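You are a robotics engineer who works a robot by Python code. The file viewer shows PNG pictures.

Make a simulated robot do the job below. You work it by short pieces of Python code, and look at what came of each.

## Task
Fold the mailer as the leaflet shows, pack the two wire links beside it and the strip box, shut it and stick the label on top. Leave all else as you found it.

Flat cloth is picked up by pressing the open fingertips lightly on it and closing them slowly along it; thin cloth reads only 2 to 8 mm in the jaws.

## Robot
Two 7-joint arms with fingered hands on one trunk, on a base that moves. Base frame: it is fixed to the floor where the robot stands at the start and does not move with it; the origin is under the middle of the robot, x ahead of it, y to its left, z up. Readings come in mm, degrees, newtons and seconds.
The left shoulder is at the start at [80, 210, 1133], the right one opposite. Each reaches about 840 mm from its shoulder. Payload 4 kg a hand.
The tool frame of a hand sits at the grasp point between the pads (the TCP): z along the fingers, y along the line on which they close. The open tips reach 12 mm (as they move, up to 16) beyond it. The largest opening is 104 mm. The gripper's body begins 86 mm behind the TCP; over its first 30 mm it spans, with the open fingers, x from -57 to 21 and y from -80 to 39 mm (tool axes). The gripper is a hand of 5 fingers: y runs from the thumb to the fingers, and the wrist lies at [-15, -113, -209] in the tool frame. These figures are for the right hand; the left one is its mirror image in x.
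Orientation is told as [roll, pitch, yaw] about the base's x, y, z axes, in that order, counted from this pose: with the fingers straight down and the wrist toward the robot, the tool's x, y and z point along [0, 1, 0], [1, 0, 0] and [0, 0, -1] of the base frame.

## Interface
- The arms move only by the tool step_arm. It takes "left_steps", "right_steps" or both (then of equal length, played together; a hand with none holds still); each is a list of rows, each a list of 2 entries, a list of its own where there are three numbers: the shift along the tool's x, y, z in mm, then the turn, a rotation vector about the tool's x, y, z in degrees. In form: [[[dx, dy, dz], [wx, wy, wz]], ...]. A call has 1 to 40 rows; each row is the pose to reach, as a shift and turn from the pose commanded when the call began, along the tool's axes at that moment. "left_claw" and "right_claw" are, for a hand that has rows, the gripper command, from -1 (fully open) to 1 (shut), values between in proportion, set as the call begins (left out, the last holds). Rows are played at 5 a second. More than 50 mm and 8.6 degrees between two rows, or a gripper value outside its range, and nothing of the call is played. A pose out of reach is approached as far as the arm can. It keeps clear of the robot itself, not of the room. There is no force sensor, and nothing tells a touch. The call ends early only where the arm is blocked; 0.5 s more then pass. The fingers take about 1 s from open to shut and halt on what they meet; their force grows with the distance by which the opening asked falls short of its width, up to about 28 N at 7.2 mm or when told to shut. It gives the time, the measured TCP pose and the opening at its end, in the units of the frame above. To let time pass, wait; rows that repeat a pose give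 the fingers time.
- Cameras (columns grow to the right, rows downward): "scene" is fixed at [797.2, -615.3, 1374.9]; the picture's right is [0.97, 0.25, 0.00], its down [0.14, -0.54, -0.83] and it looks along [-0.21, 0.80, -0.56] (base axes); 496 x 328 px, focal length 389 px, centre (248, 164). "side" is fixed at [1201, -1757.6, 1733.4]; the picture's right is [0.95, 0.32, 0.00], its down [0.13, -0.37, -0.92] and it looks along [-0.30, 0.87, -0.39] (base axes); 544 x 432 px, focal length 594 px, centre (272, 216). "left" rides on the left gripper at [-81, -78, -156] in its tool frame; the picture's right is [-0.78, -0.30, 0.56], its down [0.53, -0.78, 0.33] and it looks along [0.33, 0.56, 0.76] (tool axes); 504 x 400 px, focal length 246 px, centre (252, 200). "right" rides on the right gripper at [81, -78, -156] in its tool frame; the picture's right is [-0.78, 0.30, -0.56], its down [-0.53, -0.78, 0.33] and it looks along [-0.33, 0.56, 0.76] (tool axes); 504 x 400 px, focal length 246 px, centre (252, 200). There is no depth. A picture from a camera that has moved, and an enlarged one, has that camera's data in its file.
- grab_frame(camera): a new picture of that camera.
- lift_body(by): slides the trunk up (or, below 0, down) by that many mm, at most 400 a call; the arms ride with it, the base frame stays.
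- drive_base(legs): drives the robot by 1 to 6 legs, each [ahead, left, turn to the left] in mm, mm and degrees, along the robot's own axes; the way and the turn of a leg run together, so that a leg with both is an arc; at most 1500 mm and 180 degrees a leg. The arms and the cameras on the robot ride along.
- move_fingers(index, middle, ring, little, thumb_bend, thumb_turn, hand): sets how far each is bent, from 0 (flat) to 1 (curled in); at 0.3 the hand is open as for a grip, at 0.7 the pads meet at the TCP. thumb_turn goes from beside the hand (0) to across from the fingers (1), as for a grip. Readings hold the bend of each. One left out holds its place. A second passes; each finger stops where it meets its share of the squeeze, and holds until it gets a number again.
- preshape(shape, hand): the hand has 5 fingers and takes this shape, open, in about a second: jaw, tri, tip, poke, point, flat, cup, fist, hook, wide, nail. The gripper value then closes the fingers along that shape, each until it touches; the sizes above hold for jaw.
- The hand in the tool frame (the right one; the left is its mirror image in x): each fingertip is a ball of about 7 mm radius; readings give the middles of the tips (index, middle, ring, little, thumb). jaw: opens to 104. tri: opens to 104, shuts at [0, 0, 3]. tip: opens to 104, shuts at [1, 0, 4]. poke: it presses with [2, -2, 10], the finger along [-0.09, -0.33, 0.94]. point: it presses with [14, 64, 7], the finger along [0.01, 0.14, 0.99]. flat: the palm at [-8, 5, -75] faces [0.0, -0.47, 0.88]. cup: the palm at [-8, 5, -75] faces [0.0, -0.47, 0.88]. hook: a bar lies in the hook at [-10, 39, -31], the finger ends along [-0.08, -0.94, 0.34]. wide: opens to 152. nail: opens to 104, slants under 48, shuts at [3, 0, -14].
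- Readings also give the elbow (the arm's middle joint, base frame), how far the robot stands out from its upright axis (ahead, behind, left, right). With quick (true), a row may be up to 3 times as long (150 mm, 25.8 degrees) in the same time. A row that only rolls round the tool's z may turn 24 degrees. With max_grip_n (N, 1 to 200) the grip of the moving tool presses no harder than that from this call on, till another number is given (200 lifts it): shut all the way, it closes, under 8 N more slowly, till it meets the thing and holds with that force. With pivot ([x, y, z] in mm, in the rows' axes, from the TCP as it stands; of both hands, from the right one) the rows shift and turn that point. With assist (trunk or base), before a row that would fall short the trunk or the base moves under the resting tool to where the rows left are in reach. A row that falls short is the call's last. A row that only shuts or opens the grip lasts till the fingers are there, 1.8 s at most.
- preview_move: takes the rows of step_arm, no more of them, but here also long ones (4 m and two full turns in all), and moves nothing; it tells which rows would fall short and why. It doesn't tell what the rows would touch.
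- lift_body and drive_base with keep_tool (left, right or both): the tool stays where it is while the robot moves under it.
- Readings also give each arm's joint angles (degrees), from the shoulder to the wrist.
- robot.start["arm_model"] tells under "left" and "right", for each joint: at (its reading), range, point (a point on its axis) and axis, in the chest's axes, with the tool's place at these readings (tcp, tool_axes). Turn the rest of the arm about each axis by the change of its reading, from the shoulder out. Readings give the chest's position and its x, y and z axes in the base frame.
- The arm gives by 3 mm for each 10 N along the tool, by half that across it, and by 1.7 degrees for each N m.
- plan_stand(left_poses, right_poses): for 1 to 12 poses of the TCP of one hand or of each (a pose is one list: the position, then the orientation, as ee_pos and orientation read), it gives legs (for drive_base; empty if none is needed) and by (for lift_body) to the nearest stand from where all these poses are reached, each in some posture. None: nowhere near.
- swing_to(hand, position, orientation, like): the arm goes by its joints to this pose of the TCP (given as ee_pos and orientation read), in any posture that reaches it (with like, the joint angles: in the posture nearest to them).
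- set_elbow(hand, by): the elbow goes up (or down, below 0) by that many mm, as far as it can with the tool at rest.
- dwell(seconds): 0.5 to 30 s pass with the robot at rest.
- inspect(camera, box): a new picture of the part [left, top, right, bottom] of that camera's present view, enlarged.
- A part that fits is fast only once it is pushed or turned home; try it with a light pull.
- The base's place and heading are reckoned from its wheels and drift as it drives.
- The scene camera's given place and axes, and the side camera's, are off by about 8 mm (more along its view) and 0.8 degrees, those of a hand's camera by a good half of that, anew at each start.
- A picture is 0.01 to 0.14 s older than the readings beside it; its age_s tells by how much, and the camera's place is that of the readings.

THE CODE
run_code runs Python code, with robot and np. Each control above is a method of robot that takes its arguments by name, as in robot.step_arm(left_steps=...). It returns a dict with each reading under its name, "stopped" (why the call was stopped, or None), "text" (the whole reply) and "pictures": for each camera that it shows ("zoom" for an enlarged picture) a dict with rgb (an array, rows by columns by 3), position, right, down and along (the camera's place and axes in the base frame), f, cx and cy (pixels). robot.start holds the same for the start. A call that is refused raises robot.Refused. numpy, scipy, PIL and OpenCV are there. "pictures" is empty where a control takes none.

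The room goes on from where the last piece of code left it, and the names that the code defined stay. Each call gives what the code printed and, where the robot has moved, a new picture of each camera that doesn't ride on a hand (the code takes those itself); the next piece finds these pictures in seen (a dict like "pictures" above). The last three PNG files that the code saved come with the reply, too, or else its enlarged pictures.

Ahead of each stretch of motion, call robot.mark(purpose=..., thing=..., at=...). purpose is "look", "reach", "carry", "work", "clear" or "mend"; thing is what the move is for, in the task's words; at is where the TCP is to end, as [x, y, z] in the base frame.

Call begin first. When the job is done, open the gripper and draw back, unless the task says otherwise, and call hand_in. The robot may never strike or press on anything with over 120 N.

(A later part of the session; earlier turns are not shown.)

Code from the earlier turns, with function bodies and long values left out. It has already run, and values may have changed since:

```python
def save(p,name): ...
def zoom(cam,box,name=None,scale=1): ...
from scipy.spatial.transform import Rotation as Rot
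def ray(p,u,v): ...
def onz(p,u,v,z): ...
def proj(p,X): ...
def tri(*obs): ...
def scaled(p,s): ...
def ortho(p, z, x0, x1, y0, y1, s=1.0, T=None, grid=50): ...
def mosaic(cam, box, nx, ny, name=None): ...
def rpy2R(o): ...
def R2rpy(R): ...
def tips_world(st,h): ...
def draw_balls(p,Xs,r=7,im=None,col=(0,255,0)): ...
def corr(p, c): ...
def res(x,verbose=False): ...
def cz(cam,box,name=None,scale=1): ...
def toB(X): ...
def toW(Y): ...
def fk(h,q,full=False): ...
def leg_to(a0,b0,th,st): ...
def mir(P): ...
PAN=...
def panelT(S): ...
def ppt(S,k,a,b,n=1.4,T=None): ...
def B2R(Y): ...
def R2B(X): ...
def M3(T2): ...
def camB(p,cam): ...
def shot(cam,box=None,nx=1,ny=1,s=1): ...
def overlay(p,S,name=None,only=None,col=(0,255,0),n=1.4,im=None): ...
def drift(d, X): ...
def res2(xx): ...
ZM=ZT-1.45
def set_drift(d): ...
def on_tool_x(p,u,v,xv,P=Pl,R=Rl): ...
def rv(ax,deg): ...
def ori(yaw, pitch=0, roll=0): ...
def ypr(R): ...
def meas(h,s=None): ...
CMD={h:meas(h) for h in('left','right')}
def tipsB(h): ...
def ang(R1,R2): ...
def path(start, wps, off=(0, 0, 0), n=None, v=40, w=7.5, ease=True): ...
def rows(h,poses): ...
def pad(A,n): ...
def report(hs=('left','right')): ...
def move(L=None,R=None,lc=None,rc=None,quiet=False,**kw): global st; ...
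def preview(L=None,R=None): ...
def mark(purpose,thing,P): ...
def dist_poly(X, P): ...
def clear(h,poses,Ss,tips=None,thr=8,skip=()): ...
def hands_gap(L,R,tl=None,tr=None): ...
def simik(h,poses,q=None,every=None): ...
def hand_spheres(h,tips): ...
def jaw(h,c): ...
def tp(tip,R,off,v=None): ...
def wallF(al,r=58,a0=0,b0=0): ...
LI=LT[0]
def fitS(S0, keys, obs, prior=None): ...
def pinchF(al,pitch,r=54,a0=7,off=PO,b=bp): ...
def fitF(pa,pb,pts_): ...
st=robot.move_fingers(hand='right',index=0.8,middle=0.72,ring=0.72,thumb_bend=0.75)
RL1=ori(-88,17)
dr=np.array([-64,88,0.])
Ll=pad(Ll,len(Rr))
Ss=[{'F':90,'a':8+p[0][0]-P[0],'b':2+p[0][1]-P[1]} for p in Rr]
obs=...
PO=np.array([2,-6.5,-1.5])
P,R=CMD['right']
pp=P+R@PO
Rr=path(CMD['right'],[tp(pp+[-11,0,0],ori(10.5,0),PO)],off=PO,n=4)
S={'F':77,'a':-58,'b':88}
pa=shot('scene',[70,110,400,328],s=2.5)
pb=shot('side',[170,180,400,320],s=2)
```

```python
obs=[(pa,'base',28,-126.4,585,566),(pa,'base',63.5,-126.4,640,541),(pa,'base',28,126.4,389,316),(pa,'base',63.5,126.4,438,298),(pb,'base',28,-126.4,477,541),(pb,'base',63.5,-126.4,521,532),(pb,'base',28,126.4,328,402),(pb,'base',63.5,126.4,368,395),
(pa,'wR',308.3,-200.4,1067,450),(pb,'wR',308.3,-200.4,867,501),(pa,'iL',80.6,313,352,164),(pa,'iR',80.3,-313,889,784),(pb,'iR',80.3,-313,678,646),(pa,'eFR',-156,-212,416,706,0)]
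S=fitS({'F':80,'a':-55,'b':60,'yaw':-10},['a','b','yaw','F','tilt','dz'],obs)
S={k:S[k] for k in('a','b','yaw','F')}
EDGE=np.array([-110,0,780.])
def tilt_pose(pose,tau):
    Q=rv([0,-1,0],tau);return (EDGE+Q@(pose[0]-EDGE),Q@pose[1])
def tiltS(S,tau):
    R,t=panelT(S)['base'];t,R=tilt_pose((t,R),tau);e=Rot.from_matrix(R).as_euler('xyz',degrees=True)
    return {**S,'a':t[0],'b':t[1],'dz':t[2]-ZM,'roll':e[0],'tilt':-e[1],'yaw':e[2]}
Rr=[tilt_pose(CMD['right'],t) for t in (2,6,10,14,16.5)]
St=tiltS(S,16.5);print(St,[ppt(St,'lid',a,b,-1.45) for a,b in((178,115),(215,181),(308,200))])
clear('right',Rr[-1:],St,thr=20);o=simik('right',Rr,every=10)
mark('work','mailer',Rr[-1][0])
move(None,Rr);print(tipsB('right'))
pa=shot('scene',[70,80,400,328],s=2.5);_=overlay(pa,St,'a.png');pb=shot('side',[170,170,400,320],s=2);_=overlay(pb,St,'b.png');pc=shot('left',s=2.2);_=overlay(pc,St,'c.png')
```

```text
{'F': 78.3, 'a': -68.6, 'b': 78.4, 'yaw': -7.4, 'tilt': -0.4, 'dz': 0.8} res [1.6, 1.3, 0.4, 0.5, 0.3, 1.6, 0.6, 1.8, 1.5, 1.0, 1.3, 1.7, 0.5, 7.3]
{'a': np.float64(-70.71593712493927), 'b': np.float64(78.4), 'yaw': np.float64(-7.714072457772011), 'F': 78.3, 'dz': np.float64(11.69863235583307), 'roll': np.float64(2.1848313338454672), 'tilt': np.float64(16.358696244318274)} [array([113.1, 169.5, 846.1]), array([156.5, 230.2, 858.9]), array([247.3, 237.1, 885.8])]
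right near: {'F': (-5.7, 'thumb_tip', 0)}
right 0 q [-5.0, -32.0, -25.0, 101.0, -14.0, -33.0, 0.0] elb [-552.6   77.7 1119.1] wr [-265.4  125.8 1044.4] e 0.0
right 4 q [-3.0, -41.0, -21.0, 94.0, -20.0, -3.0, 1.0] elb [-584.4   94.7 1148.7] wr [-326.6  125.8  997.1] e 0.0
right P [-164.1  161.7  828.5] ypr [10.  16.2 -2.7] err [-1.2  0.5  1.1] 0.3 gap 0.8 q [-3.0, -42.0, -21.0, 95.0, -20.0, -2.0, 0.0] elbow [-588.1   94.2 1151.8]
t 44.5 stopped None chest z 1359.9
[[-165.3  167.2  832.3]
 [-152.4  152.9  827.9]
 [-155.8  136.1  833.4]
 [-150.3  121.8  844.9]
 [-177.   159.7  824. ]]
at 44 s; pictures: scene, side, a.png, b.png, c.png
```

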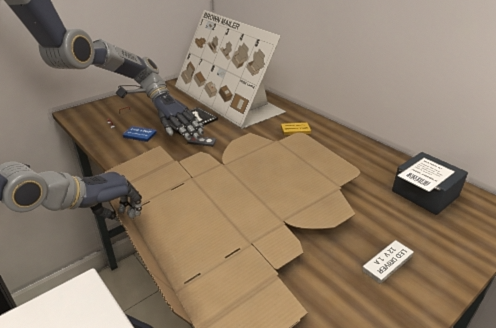

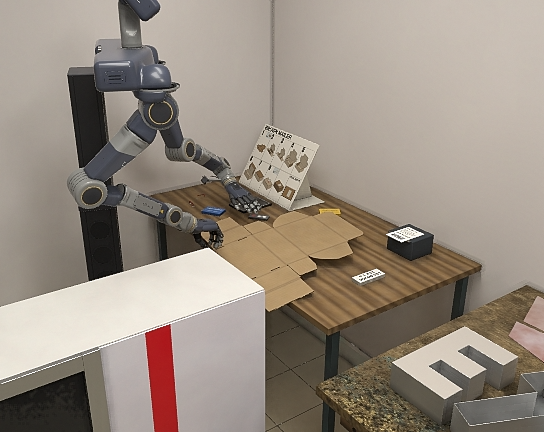

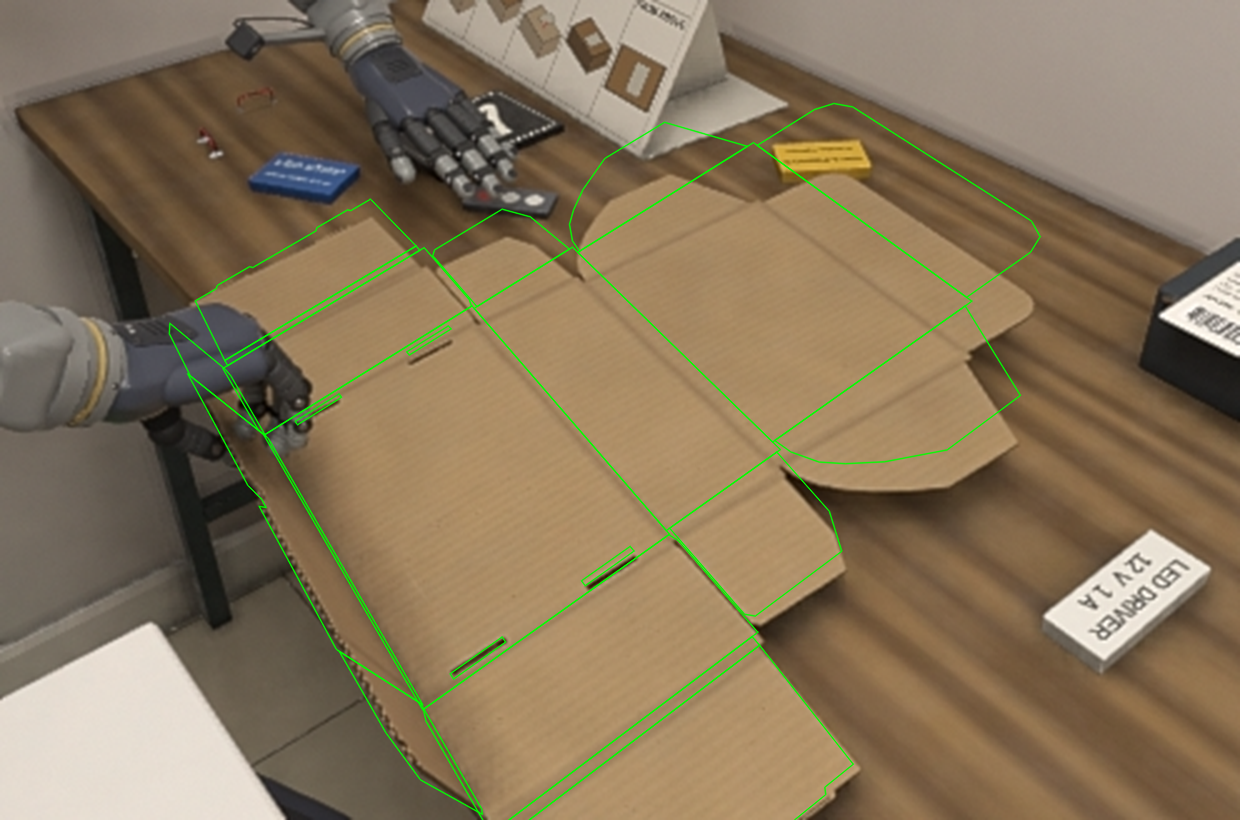

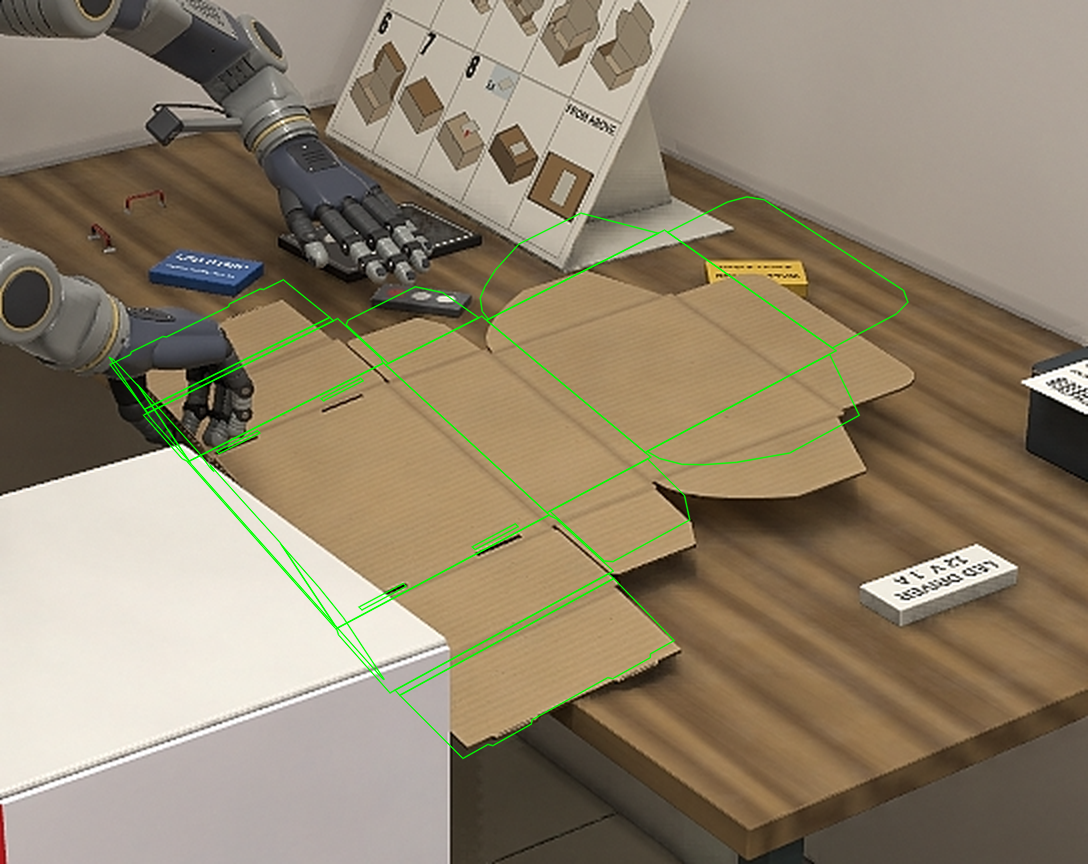

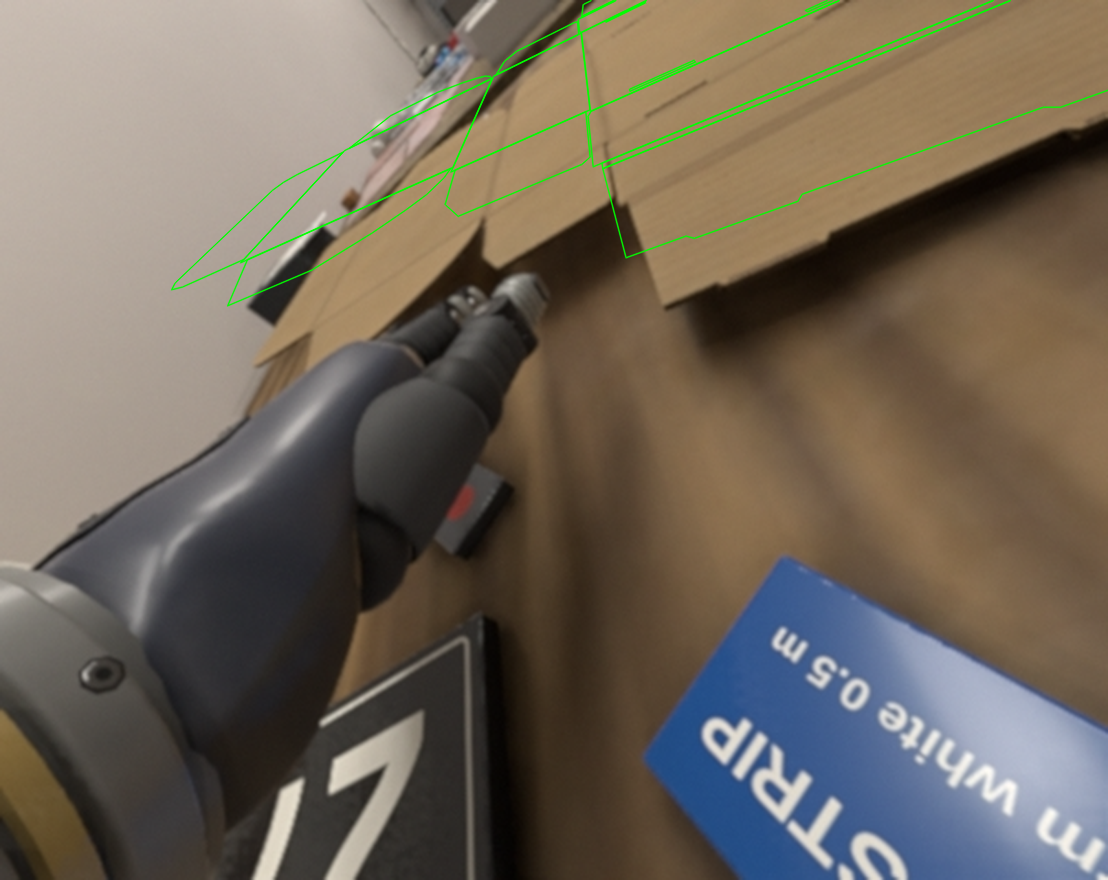

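```python
obs=[(pa,'base',28,-126.4,587,587),(pa,'base',63.5,-126.4,635,556),(pa,'base',-63.5,-126.4,453,676),(pa,'base',-28,-126.4,504,640),(pa,'base',28,126.4,409,362),(pa,'base',63.5,126.4,451,342),(pb,'base',28,-126.4,477,554),(pb,'base',63.5,-126.4,520,537),(pb,'base',28,126.4,322,410),(pb,'base',63.5,126.4,361,395),
(pa,'wR',308.3,-200.4,1017,441),(pb,'wR',308.3,-200.4,866,470),(pa,'wL',308.3,200,669,175),(pb,'wL',308.3,200,588,271),(pa,'iL',80.6,313,371,218),(pb,'iL',80.6,313,280,301),(pc,'iL',80.6,313,666,306),(pa,'iR',80.3,-313,860,767),(pb,'iR',80.3,-313,680,649),
(pa,'eBR',156,-212,846,568),(pb,'eBR',156,-212,695,544),(pc,'eBL',156,212,500,268),(pa,'eBL',156,212,506,237),(pa,'lid',342,-122,971,356),(pb,'lid',342,-122,842,412)]
S2=fitS(St,['a','b','yaw','tilt','roll','dz','B','lid','oL','oR'],obs)
print([ppt(S2,k,a,b,-1.45) for k,a,b in(('lid',178,115),('wL',215,181),('wL',308,200),('eBL',156,212),('eBL',93,212),('iL',80,313),('tuck',422,0))])
yw=S2['yaw']
RL1=ori(-90+yw+4,17)
tipin=ppt(S2,'lid',178,110,0);tipin[2]=795
dirv=RL1@[0,1,0];dirv[2]=0;dirv/=np.linalg.norm(dirv)
Ll=path(CMD['left'],[tp(tipin-dirv*135+[0,0,6],RL1,LI,20),tp(tipin-dirv*100,RL1,LI,20),tp(tipin,RL1,LI,20)],off=LI)
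print(tipin,len(Ll));clear('left',Ll,S2,thr=15);o=simik('left',Ll);preview(Ll)
```

```text
{'a': -70.4, 'b': 78.6, 'yaw': -6.6, 'F': 78.3, 'dz': 6.1, 'roll': 1.1, 'tilt': 10.8, 'B': -4.8, 'lid': 0.5, 'oL': -0.5, 'oR': -0.2} res [0.6, 0.9, 1.8, 2.3, 2.6, 0.6, 0.7, 2.1, 1.9, 0.8, 1.2, 0.9, 0.8, 3.6, 1.3, 1.6, 1.5, 0.5, 0.8, 1.6, 0.6, 3.3, 1.3, 3.6, 0.7]
[array([117.4, 172.8, 814.1]), array([161.3, 234.2, 819.5]), array([255.2, 242.6, 830.4]), array([106.4, 271.7, 813.6]), array([ 44.2, 278.8, 807. ]), array([ 43.1, 380.5, 805.5]), array([345.4,  31. , 839.5])]
[116.7 167.8 795. ] 10
left near: {'table': (5.2, 'middle_tip', 4), 'remote': (2.0, 'little_tip', 2), 'eBL': (-9.9, 'thumb', 9), 'wL': (-9.6, 'ring', 9), 'B': (2.0, 'index', 9), 'lid': (4.6, 'index', 9)}
left 0 q [39.0, 36.0, 12.0, 15.0, 40.0, -82.0, -134.0] elb [ -81.9  481.7 1105.6] wr [142.5 578.4 930.4] e 0.001
left 2 q [38.0, 48.0, 12.0, 2.0, 40.0, -71.0, -142.0] elb [ -47.6  485.8 1130.6] wr [170.5 557.1 936.3] e 0.167
left 4 q [32.0, 43.0, 14.0, 2.0, 42.0, -71.0, -138.0] elb [ -46.4  468.5 1128.3] wr [174.2 521.2 931.1] e 0.211
left 6 q [25.0, 39.0, 15.0, 4.0, 44.0, -70.0, -134.0] elb [ -59.4  445.3 1116.2] wr [157.4 475.5 910.1] e 0.0
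left 8 q [19.0, 37.0, 17.0, 8.0, 46.0, -68.0, -131.0] elb [ -68.6  425.7 1109.8] wr [155.8 439.2 910.1] e 0.0
left 9 q [16.0, 37.0, 17.0, 8.0, 47.0, -67.0, -130.0] elb [ -70.5  417.2 1108.9] wr [155.  420.9 910.1] e 0.0
left hand would fall short: row 3, 4, 5 (row 3: joint 4 at its end (1 is at the shoulder); short by 18.0 mm and 1.0 degrees; another posture of the arm reaches the last pose; with assist the robot looks for a place from which the rows are in reach)
left fingertips at the last pose, as now bent (base frame): [[550.0, 154.0, 797.0], [571.0, 166.0, 793.0], [577.0, 189.0, 795.0], [570.0, 221.0, 797.0], [495.0, 159.0, 805.0]]
at 44 s; pictures: scene, side
```

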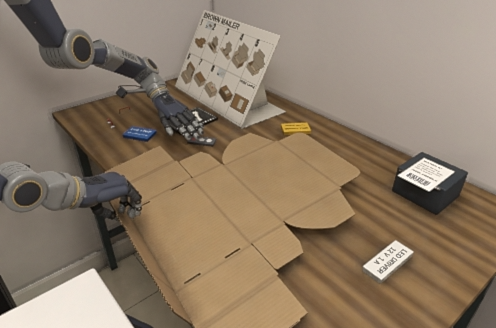

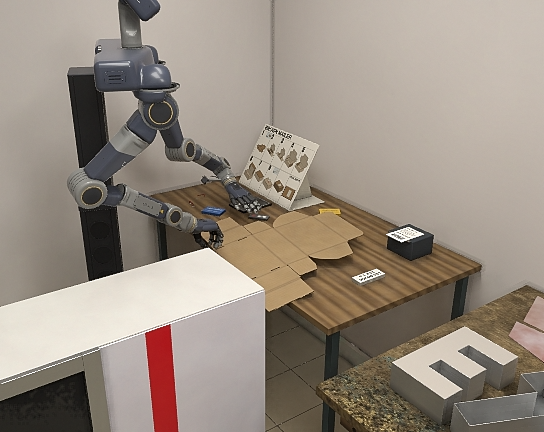

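```python
S3=tiltS(S2,7)
RL1=ori(-85,17)
tipin=ppt(S3,'lid',174,110,0);print(tipin);tipin[2]=815
dirv=np.array([np.cos(np.radians(-92)),np.sin(np.radians(-92)),0])
Ll=path(CMD['left'],[tp(tipin-dirv*125+[0,0,3],RL1,LI,12),tp(tipin,RL1,LI,20)],off=LI)
Rr=[tilt_pose(CMD['right'],t) for t in (3,6,7.5)]
print(tipin,len(Ll));clear('left',Ll,S3,thr=15);o=simik('left',Ll);o=simik('right',Rr,every=5);preview(Ll,Rr)
```

```text
[106.8 168.3 841.9]
[106.8 168.3 815. ] 10
left near: {'eBL': (-11.9, 'thumb', 9), 'wL': (0.5, 'middle', 9), 'B': (6.9, 'index', 9), 'lid': (10.7, 'index', 9)}
left 0 q [38.0, 28.0, 13.0, 29.0, 41.0, -86.0, -129.0] elb [-113.4  468.1 1087. ] wr [123.6 581.3 940.8] e 0.0
left 2 q [34.0, 26.0, 14.0, 31.0, 44.0, -83.0, -127.0] elb [-123.5  456.6 1081.6] wr [118.  558.3 934.1] e 0.0
left 4 q [29.0, 23.0, 14.0, 34.0, 46.0, -81.0, -124.0] elb [-134.1  444.7 1076.9] wr [115.5 528.8 932. ] e 0.0
left 6 q [23.0, 21.0, 14.0, 37.0, 49.0, -77.0, -120.0] elb [-143.3  433.3 1073.6] wr [114.7 492.1 930.8] e 0.0
left 8 q [15.0, 20.0, 13.0, 39.0, 53.0, -72.0, -117.0] elb [-151.4  422.7 1071.4] wr [112.8 448.4 930.2] e 0.0
left 9 q [12.0, 20.0, 13.0, 39.0, 55.0, -69.0, -115.0] elb [-154.3  417.5 1070.8] wr [111.3 424.2 930.1] e 0.0
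right 0 q [-2.0, -42.0, -20.0, 92.0, -21.0, 3.0, 0.0] elb [-587.2   99.8 1151.2] wr [-337.7  125.8  985.4] e 0.0
right 2 q [-1.0, -43.0, -19.0, 88.0, -22.0, 13.0, -1.0] elb [-587.8  106.8 1154. ] wr [-353.1  125.8  966.9] e 0.0
every row is in reach
left fingertips at the last pose, as now bent (base frame): [[544.0, 147.0, 817.0], [563.0, 161.0, 813.0], [566.0, 185.0, 815.0], [555.0, 216.0, 817.0], [489.0, 144.0, 825.0]]
right fingertips at the last pose, as now bent (base frame): [[381.0, -81.0, 824.0], [401.0, -78.0, 821.0], [411.0, -92.0, 827.0], [425.0, -95.0, 839.0], [381.0, -93.0, 814.0]]
at 44 s; pictures: scene, side
```

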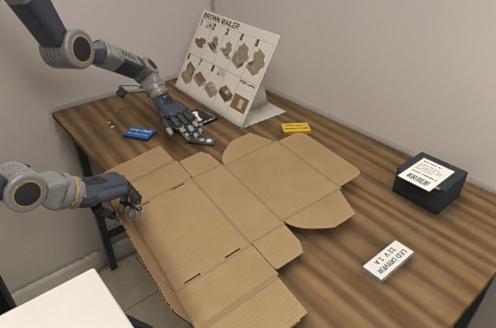

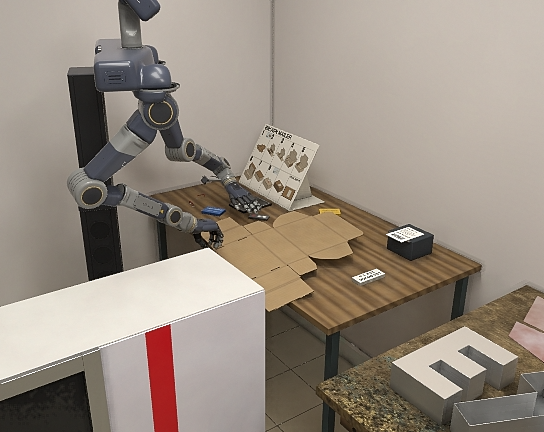

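```python
RL1=ori(-86,19)
tipin=np.array([107,168,803.])
Ll=path(CMD['left'],[tp([108,300,810],RL1,LI,10),tp([108,270,804],RL1,LI,16),tp(tipin,RL1,LI,20)],off=LI)
clear('left',Ll,S3,thr=15);o=simik('left',Ll);r=robot.preview_move(left_steps=rows('left',Ll));print(r['text'][:120])
if 'every row' in r['text']:
    mark('reach','mailer back wall',Ll[-1][0])
    move(Ll,Rr);print(tipsB('left'))
    pa=shot('scene',[70,80,400,328],s=2.5);_=overlay(pa,S3,'a.png');pb=shot('side',[170,170,400,320],s=2);_=overlay(pb,S3,'b.png');pc=shot('left',s=2.2);_=overlay(pc,S3,'c.png')
```

```text
left near: {'remote': (9.9, 'little_tip', 4), 'table': (13.6, 'middle_tip', 11), 'eBL': (-7.5, 'palm', 11), 'wL': (12.8, 'middle', 11)}
left 0 q [39.0, 30.0, 13.0, 27.0, 41.0, -86.0, -130.0] elb [-109.3  472.  1089.5] wr [123.7 586.4 937.7] e 0.001
left 3 q [36.0, 29.0, 14.0, 23.0, 43.0, -82.0, -131.0] elb [-110.   464.5 1088.2] wr [117.5 563.3 918.3] e 0.0
left 6 q [29.0, 27.0, 15.0, 25.0, 47.0, -78.0, -129.0] elb [-117.4  447.1 1083.5] wr [116.7 520.9 910. ] e 0.0
left 9 q [19.0, 24.0, 16.0, 28.0, 51.0, -73.0, -125.0] elb [-128.7  427.5 1078.8] wr [116.2 468.  909.3] e 0.0
left 11 q [13.0, 24.0, 16.0, 29.0, 55.0, -69.0, -122.0] elb [-132.8  415.1 1077.9] wr [115.7 427.6 909.1] e 0.0
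every row is in reach
left fingertips at the last pose, as now bent (base frame): [[544.0, 147.0, 806.0], [564.0, 160.0,
left P [112.6 250.7 749.2] ypr [-85.9  18.8  -0.2] err [-0.3 -0.9  0.9] 0.3 gap 0.2 q [12.0, 24.0, 16.0, 29.0, 54.0, -69.0, -122.0] elbow [-133.8  413.6 1081.4]
right P [-171.2  161.5  820.1] ypr [ 9.9 23.4 -4.3] err [-2.5  0.2  0. ] 0.4 gap 0.9 q [-1.0, -44.0, -19.0, 88.0, -22.0, 13.0, -1.0] elbow [-589.1  106.8 1158.6]
t 47.4 stopped None chest z 1361.3
[[108.1 165.9 804.8]
 [130.  157.8 801.1]
 [152.2 169.2 803.1]
 [171.3 196.6 802.7]
 [ 74.5 210.7 812. ]]
at 47 s; pictures: scene, side, a.png, b.png, c.png
```

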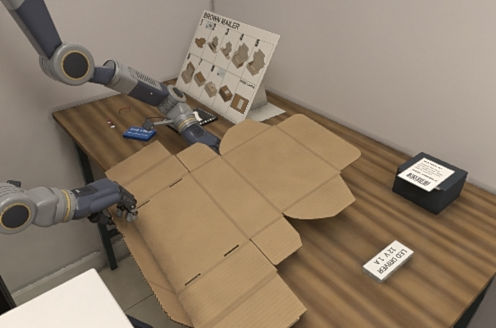

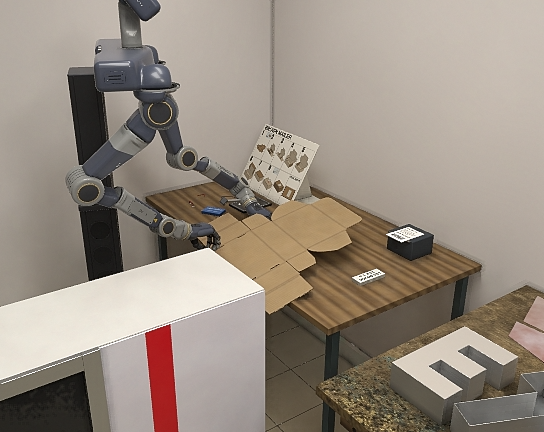

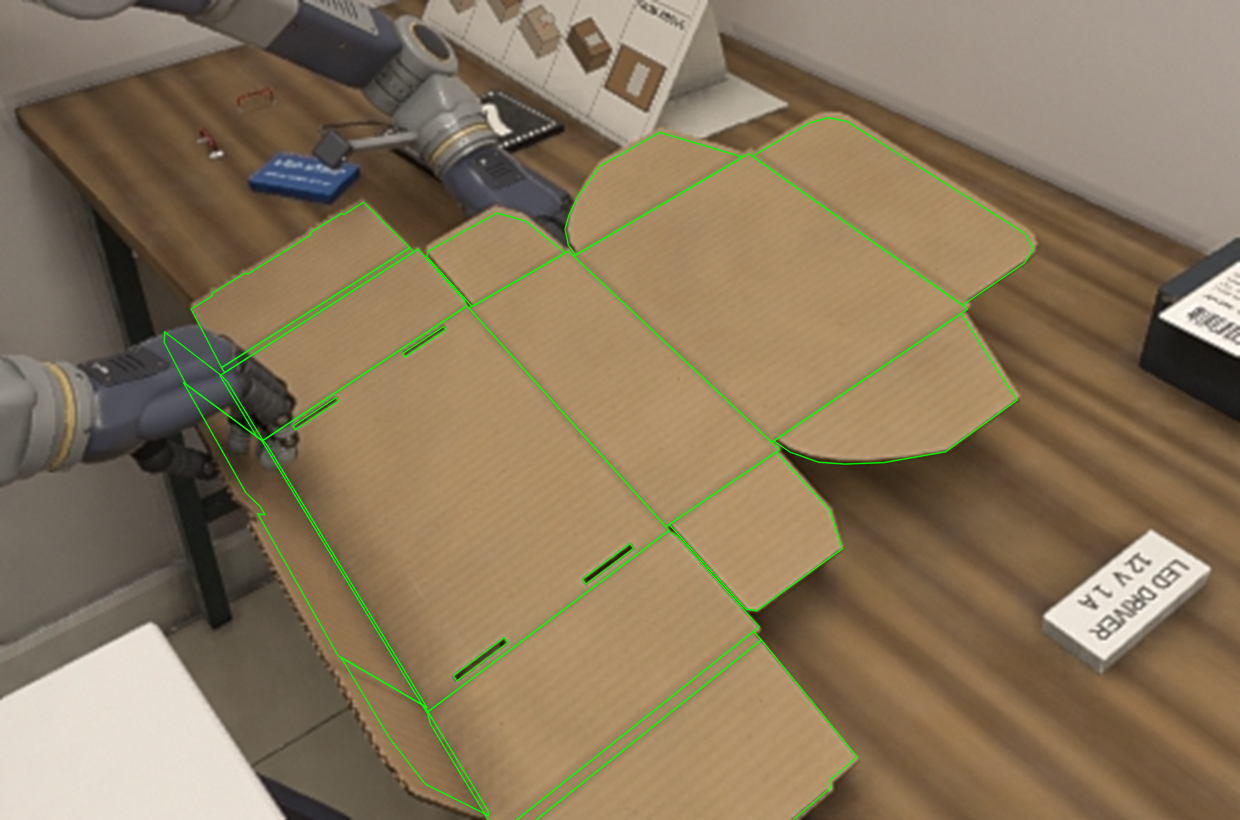

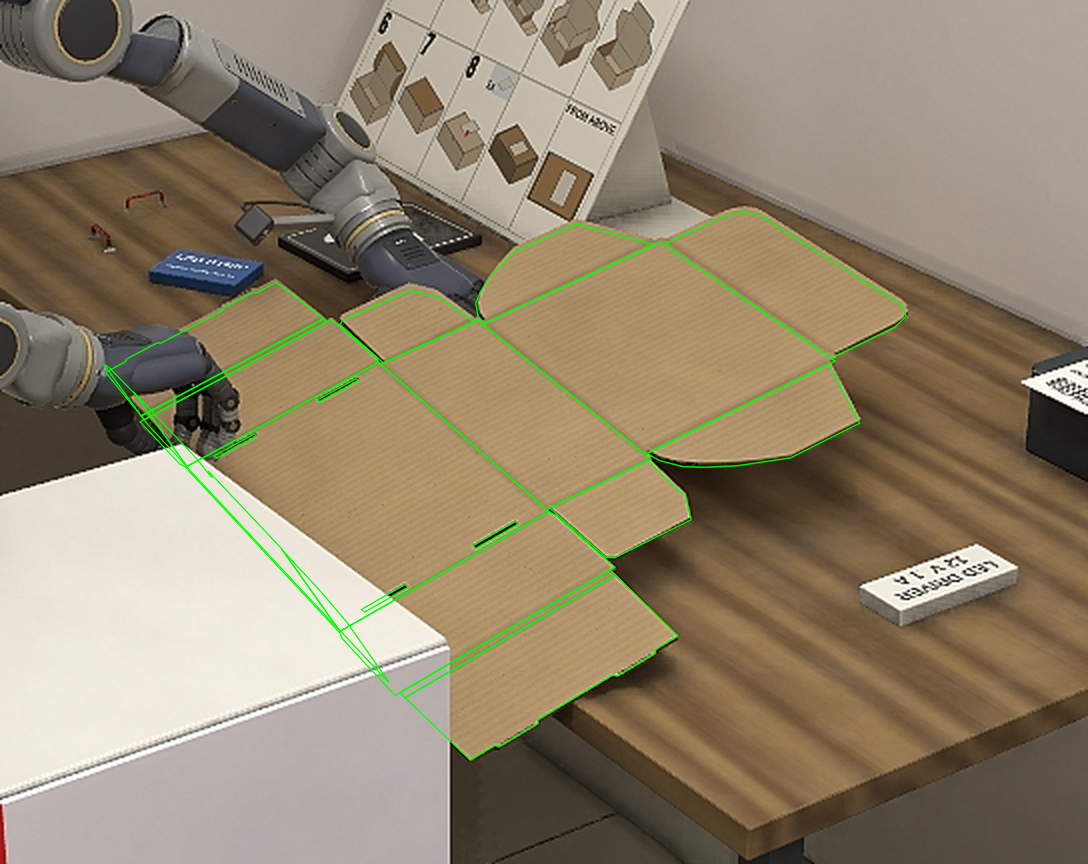

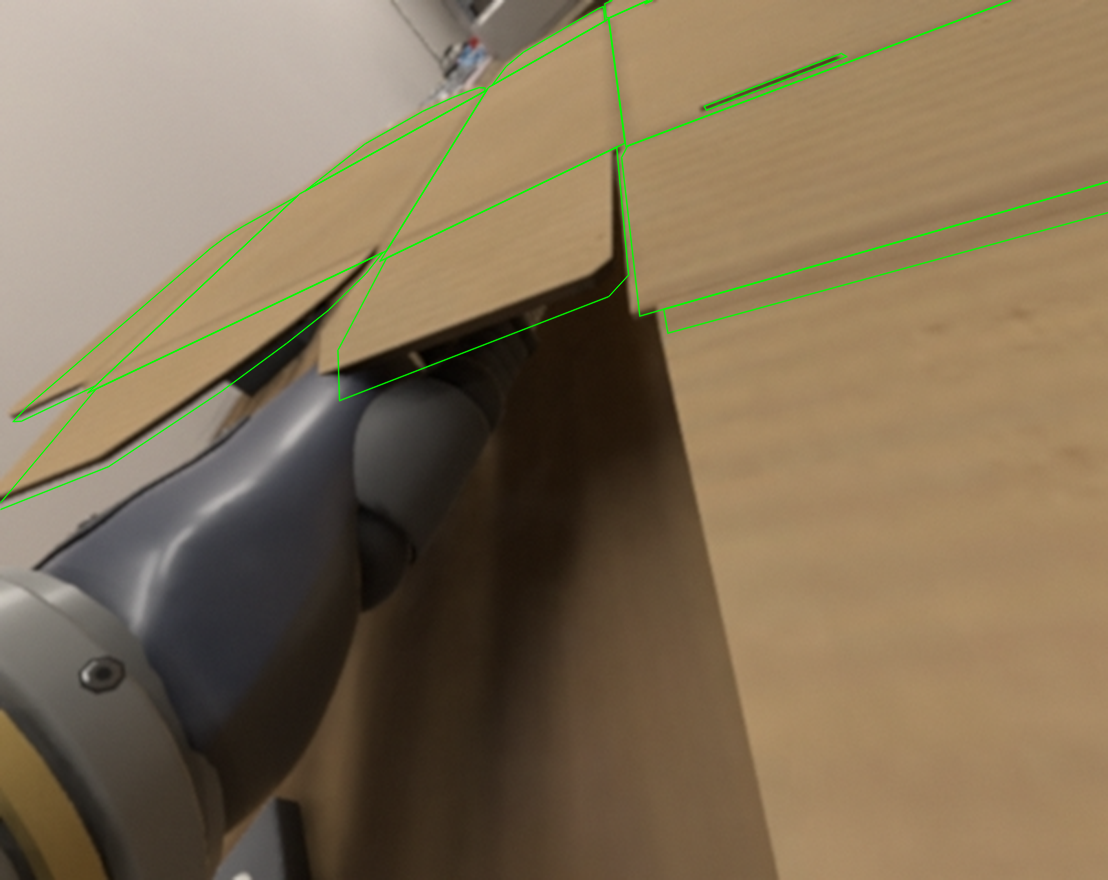

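```python
Rr=[tilt_pose(CMD['right'],-t) for t in (3,7,10.5,12)]
mark('work','mailer',Rr[-1][0])
move(None,Rr,quiet=True)
P,R=CMD['right']
Ro=[(P+[-2,0,2],R),(P+[-2,-1,8],R)]
Ro+=path(Ro[-1],[(np.array([-153,160,870.]),ori(2,3),22),(np.array([-146,160,900.]),ori(-5,-8),22)])
mark('clear','mailer front wall',Ro[-1][0])
move(None,Ro,rc=0.2);print(tipsB('right'))
mark('reach','mailer base',[-146,160,786])
st=robot.preshape(shape='flat',hand='right');print(st['right_fingertips'])
S4=tiltS(S2,-2)
pa=shot('scene',[70,80,400,328],s=2.5);_=overlay(pa,S4,'a.png');pb=shot('side',[170,170,400,320],s=2);_=overlay(pb,S4,'b.png');pc=shot('right',s=2.2);_=overlay(pc,S4,'c.png')
```

```text
right P [-145.7  159.9  898.7] ypr [-4.9 -8.1  0.1] err [ 0.3 -0.1 -1.3] 0.2 gap 40.5 q [20.0, -36.0, -46.0, 112.0, -30.0, -57.0, 9.0] elbow [-531.   148.8 1126. ]
t 50.3 stopped None chest z 1360.6
[[-119.5  163.1  890.6]
 [-119.8  146.7  891.1]
 [-120.3  130.8  894.4]
 [-117.8  115.7  905.6]
 [-174.1  162.3  899.6]]
[[11.2, 94.4, -21.7], [-10.5, 102.2, -15.5], [-32.8, 90.7, -17.4], [-54.0, 70.0, -29.3], [45.5, 52.9, -45.1]]
at 51 s; pictures: scene, side, a.png, b.png, c.png
```

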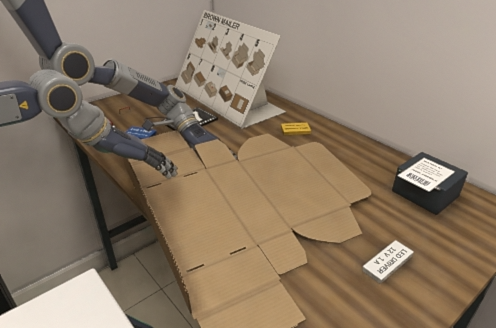

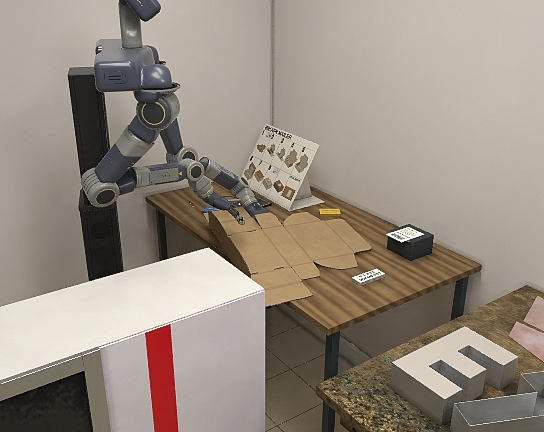

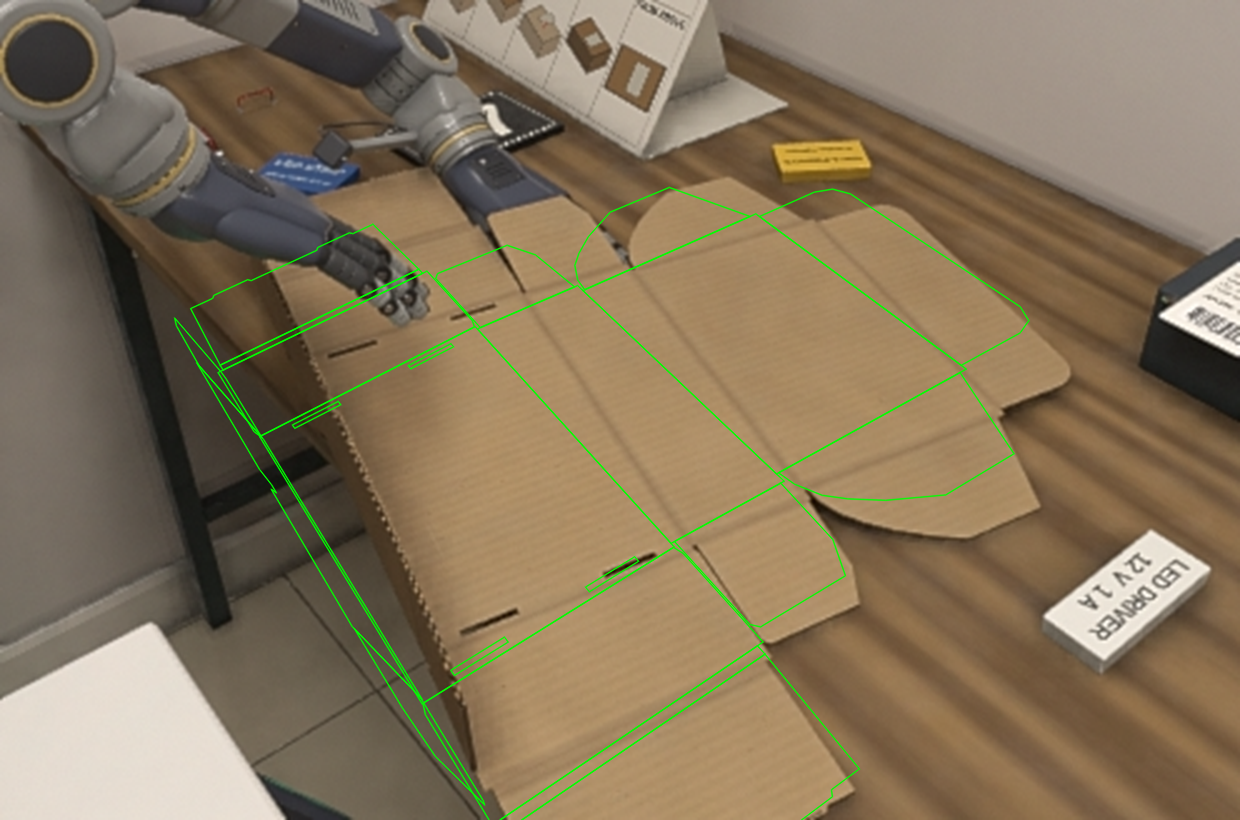

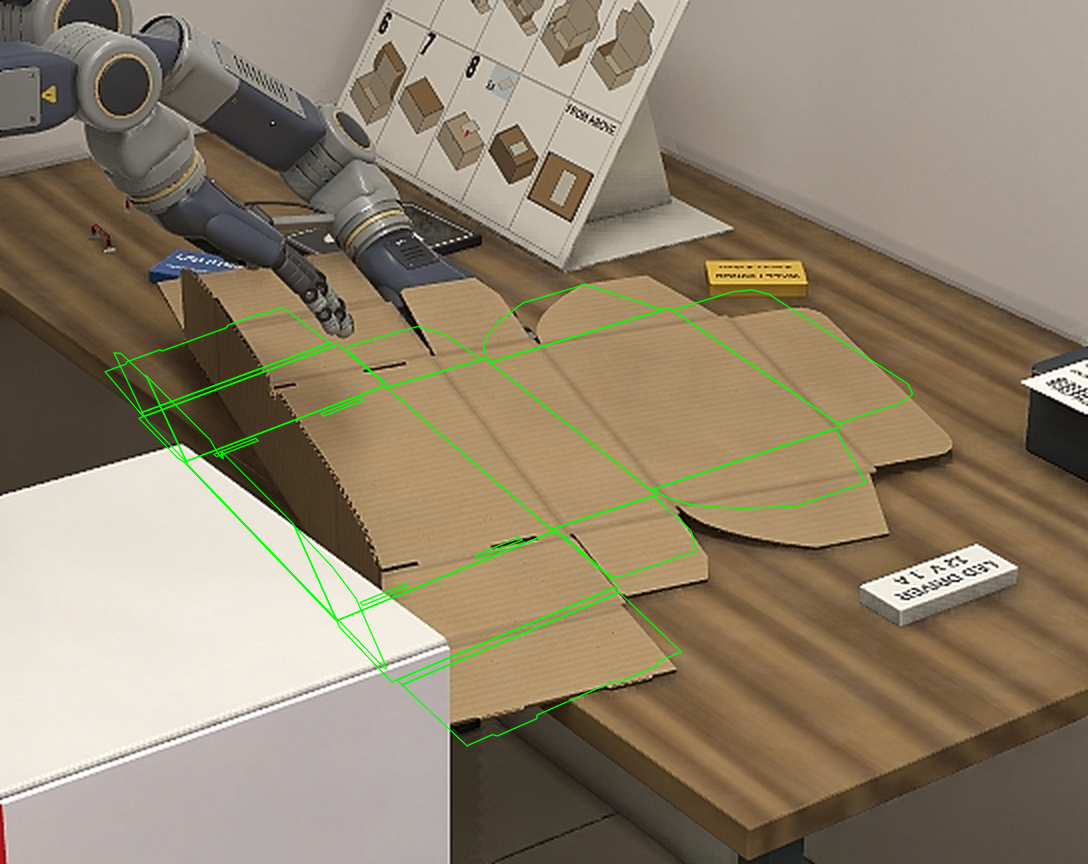

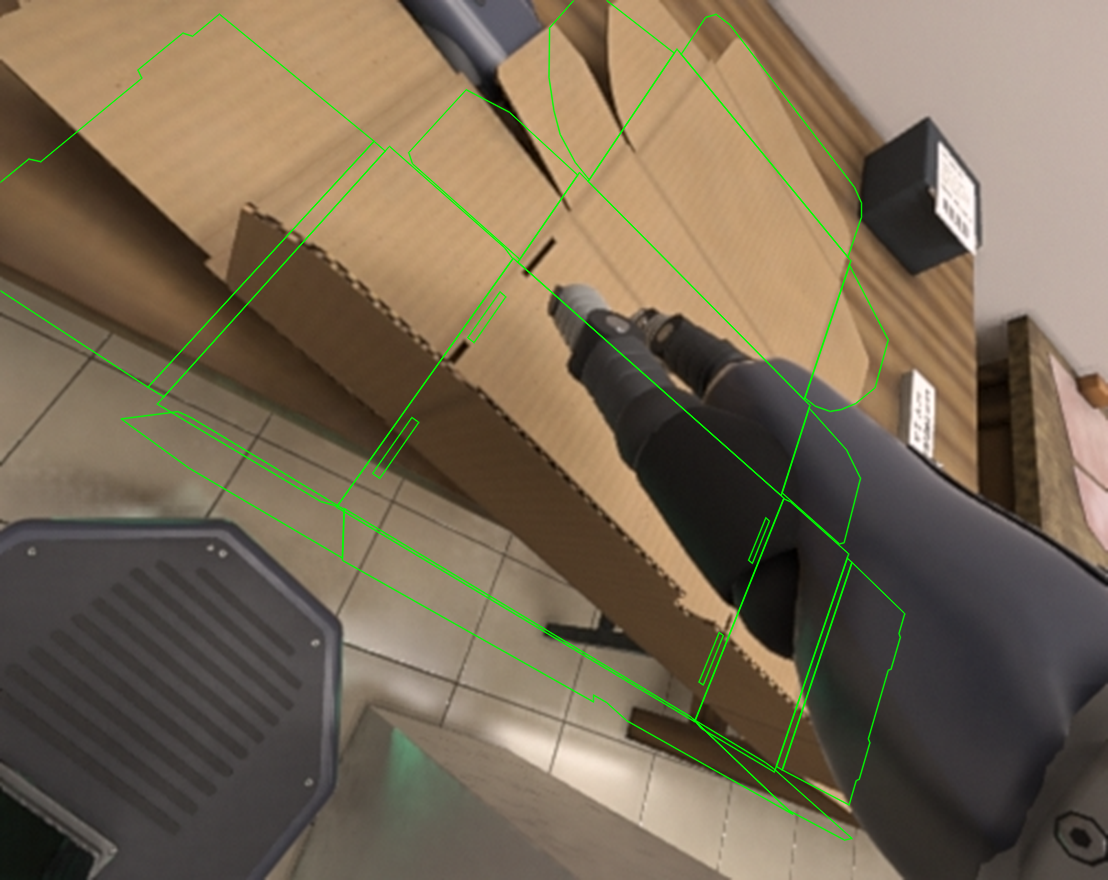

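```python
obs=[(pa,'base',28,-126.4,604,574),(pa,'base',63.5,-126.4,655,555),(pa,'base',-63.5,-126.4,461,633),(pa,'base',-28,-126.4,517,611),(pa,'base',28,126.4,451,318),(pa,'base',63.5,126.4,495,306),(pa,'base',-63.5,126.4,329,356),(pa,'base',-28,126.4,376,343),
(pb,'base',28,-126.4,492,546),(pb,'base',63.5,-126.4,535,538),(pb,'base',28,126.4,363,371),(pb,'base',63.5,126.4,405,364),(pc,'base',63.5,126.4,553,239),(pc,'base',28,126.4,525,274),
(pa,'wR',308.3,-200.4,1040,506),(pb,'wR',308.3,-200.4,888,533),(pa,'wL',308.3,200,730,176),(pb,'wL',308.3,200,647,275),(pa,'iL',80.6,313,431,168),(pa,'iR',80.3,-313,854,789),(pb,'iR',80.3,-313,676,670),(pc,'iL',-81,312,1,62),
(pa,'eBR',156,-212,859,603),(pb,'eBR',156,-212,707,578),(pa,'eBL',156,212,561,196),(pb,'eBL',156,212,476,279),(pa,'lid',342,-122,1003,415),(pb,'lid',342,-122,875,470),
(pc,'eFL',-156,212,246,207,0),(pb,'eFL',-156,212,183,271,0),(pa,'eFR',-156,-212,466,708,0)]
S=fitS({**S4,'a':-50},['a','b','yaw','tilt','roll','dz','B','lid','oL','oR','F','eBL'],obs)
_=overlay(pa,S,'a.png');_=overlay(pb,S,'b.png')
clear('left',[meas('left')],S,thr=30)
R_,t_=panelT(S)['base'];print((tipsB('left')-t_)@R_)
```

```text
{'a': -46.2, 'b': 78.9, 'yaw': -12.0, 'F': 87.6, 'dz': 24.8, 'roll': 6.8, 'tilt': 1.6, 'B': -1.7, 'lid': -1.4, 'oL': -4.0, 'oR': 3.7, 'eBL': 10.2} res [1.1, 1.8, 1.4, 0.8, 1.3, 1.6, 2.2, 1.3, 1.4, 2.6, 1.0, 1.8, 3.0, 1.5, 1.1, 1.1, 1.3, 0.7, 9.7, 1.3, 1.0, 15.0, 0.3, 1.4, 1.5, 1.1, 2.1, 0.7, 2.2, 0.4, 2.0]
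left near: {'base': (17.7, 'thumb_tip', 0), 'B': (5.9, 'index', 0), 'lid': (14.0, 'ring_tip', 0), 'wL': (10.9, 'ring', 0), 'eBL': (-2.4, 'palm', 0), 'oL': (-10.1, 'thumb', 0), 'sL': (-6.7, 'thumb', 0), 'iL': (-7.9, 'thumb', 0), 'table': (12.8, 'middle_tip', 0)}
[[132.8 115.7 -20.1]
 [156.  112.  -24.2]
 [175.3 127.5 -24.4]
 [188.4 157.9 -28.8]
 [ 91.  153.4 -16.2]]
at 51 s; pictures: a.png, b.png
```

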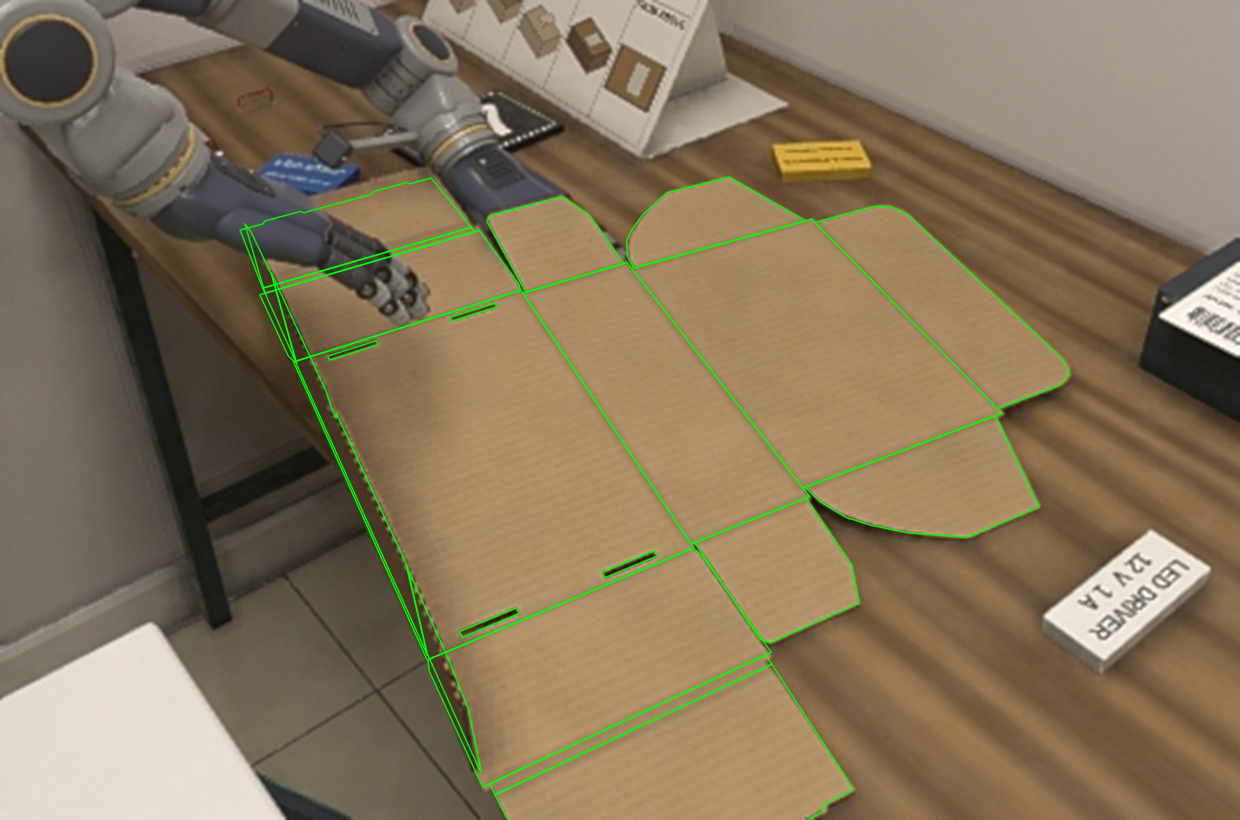

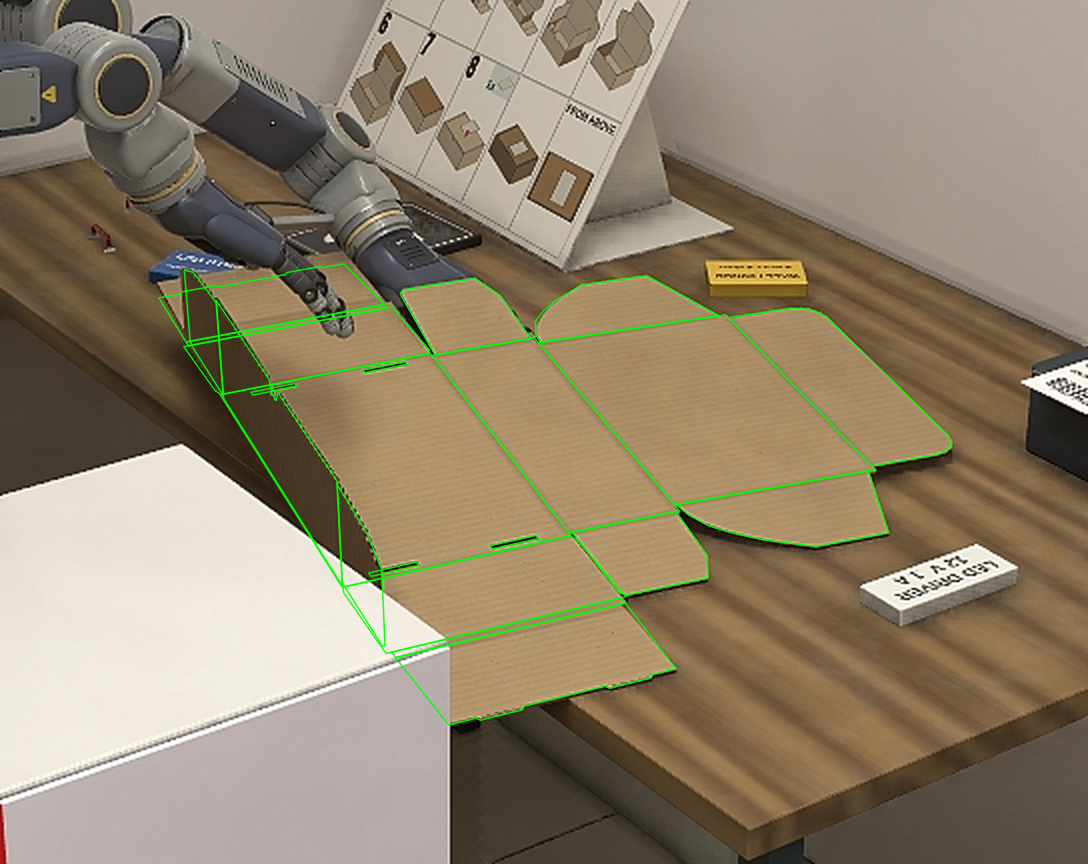

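```python
FAX=np.array([0,0.76,0.65])
def oriS(h,yaw,pitch,sup): return ori(yaw,pitch)@rv(FAX,-sup if h=='left' else sup)
def pdist(X,r,S_,ks):
    T=panelT(S_);return min((dist_poly((X-T[k][1])@T[k][0],PAN[k][3])-r).min() for k in ks)
def touch(h,tips,R,off,p0,nrm,S_,ks,start=120):
    # come in along -nrm until the hand touches the panels ks
    nm,C,r=hand_spheres(h,tips);P=np.array(p0)-R@off;X=P+C@R.T;s=start
    for it in range(80):
        d=pdist(X+nrm*s,r,S_,ks)
        if d<0.1 or s<-60: break
        s-=d
    T=panelT(S_);D=np.min([dist_poly((X+nrm*s-T[k][1])@T[k][0],PAN[k][3])-r for k in ks],0)
    return (P+nrm*s,R),nm[D.argmin()],X[D.argmin()]+nrm*s
def need(h,tips,pose,S_,k):
    nm,C,r=hand_spheres(h,tips);X=pose[0]+C@pose[1].T
    for e in range(90,-1,-2):
        if pdist(X,r,{**S_,k:e},[k])<0: return e
    return 0
SL={'a':-46,'b':80,'yaw':-12,'F':87.6}
LT=np.array(st['left_fingertips']);LI=LT[0]
def wallB(al,ri,bi,yrel,pitch,sup,verbose=True):
    S_={**SL,'B':al};T=panelT(S_);R=oriS('left',SL['yaw']-90+yrel,pitch,sup)
    p0=ppt(S_,'B',86.5+ri,bi,0,T);nrm=-T['B'][0][:,2]
    pose,who,X=touch('left',LT,R,LI,p0,nrm,S_,['B','lid'])
    loc=(X-T['B'][1])@T['B'][0];W=pose[0]+pose[1]@[15,-113,-209]
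    if verbose: print(al,'tip',pose[0]+pose[1]@LI,who,'r',round(loc[0]-86.5),'b',round(loc[1]),'wing',need('left',LT,pose,S_,'wL'),'ear',need('left',LT,pose,S_,'eBL'),'reach',round(np.linalg.norm(W-[-233,428,1360])))
    return pose
for a_ in [(35,130,100,12,19,0),(35,150,100,12,19,0),(35,140,70,12,19,0),(45,140,70,10,20,0),(45,125,70,10,20,0),(55,125,70,6,20,10),(65,120,70,0,20,25),(75,112,75,-8,20,45),(90,105,80,-14,18,60),(110,105,80,-14,15,60),(139,105,80,-10,12,50)]: wallB(*a_)
```

```text
35 tip [173.8 135.5 841.1] index r 132 b 123 wing 54 ear 0 reach 600
35 tip [189.8 132.1 852.6] index r 152 b 123 wing 54 ear 0 reach 604
35 tip [187.4 102.  829.6] thumb r 114 b 121 wing 18 ear 0 reach 620
45 tip [178.6 103.8 851.2] thumb r 120 b 122 wing 12 ear 0 reach 608
45 tip [168.2 106.  840.6] thumb r 105 b 122 wing 10 ear 0 reach 608
55 tip [159.5 107.9 857.9] thumb r 116 b 123 wing 4 ear 0 reach 606
65 tip [143.6 111.3 870.7] thumb_tip r 124 b 112 wing 0 ear 0 reach 609
75 tip [119.5 121.5 879.5] thumb_tip r 134 b 117 wing 0 ear 0 reach 613
90 tip [ 79.  135.2 886.4] thumb_tip r 142 b 120 wing 0 ear 0 reach 590
110 tip [ 29.9 145.7 883.7] thumb_tip r 147 b 118 wing 0 ear 0 reach 544
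139 tip [-13.1 154.8 861.1] middle_tip r 82 b 77 wing 0 ear 0 reach 508
at 51 s; pictures: none, as the robot has not moved
```

```python
mark('reach','mailer back wall',CMD['left'][0])
st=robot.lift_body(by=-70,keep_tool='both');report();print(st['right_fingertips'])
pa=shot('scene',[70,80,400,328],s=2.5);_=overlay(pa,S,'a.png')
```

```text
left P [113.  251.  748.4] ypr [-86.1  18.9  -0.2] err [-0.  -0.7  0.1] 0.2 gap 0.2 q [10.0, 16.0, 15.0, 53.0, 54.0, -77.0, -106.0] elbow [-170.5  416.9 1001.2]
right P [-146.3  160.5  900.7] ypr [-4.8 -7.9  0.1] err [-0.3  0.5  0.7] 0.3 gap 95.9 q [23.0, -36.0, -56.0, 123.0, -33.0, -70.0, 6.0] elbow [-525.8  154.2 1058.4]
t 52.8 stopped None chest z 1293.9
[[11.6, 95.9, -24.7], [-10.7, 107.0, -19.9], [-33.7, 97.0, -24.0], [-54.0, 72.9, -32.4], [39.4, 56.9, -47.0]]
at 53 s; pictures: scene, side, a.png
```

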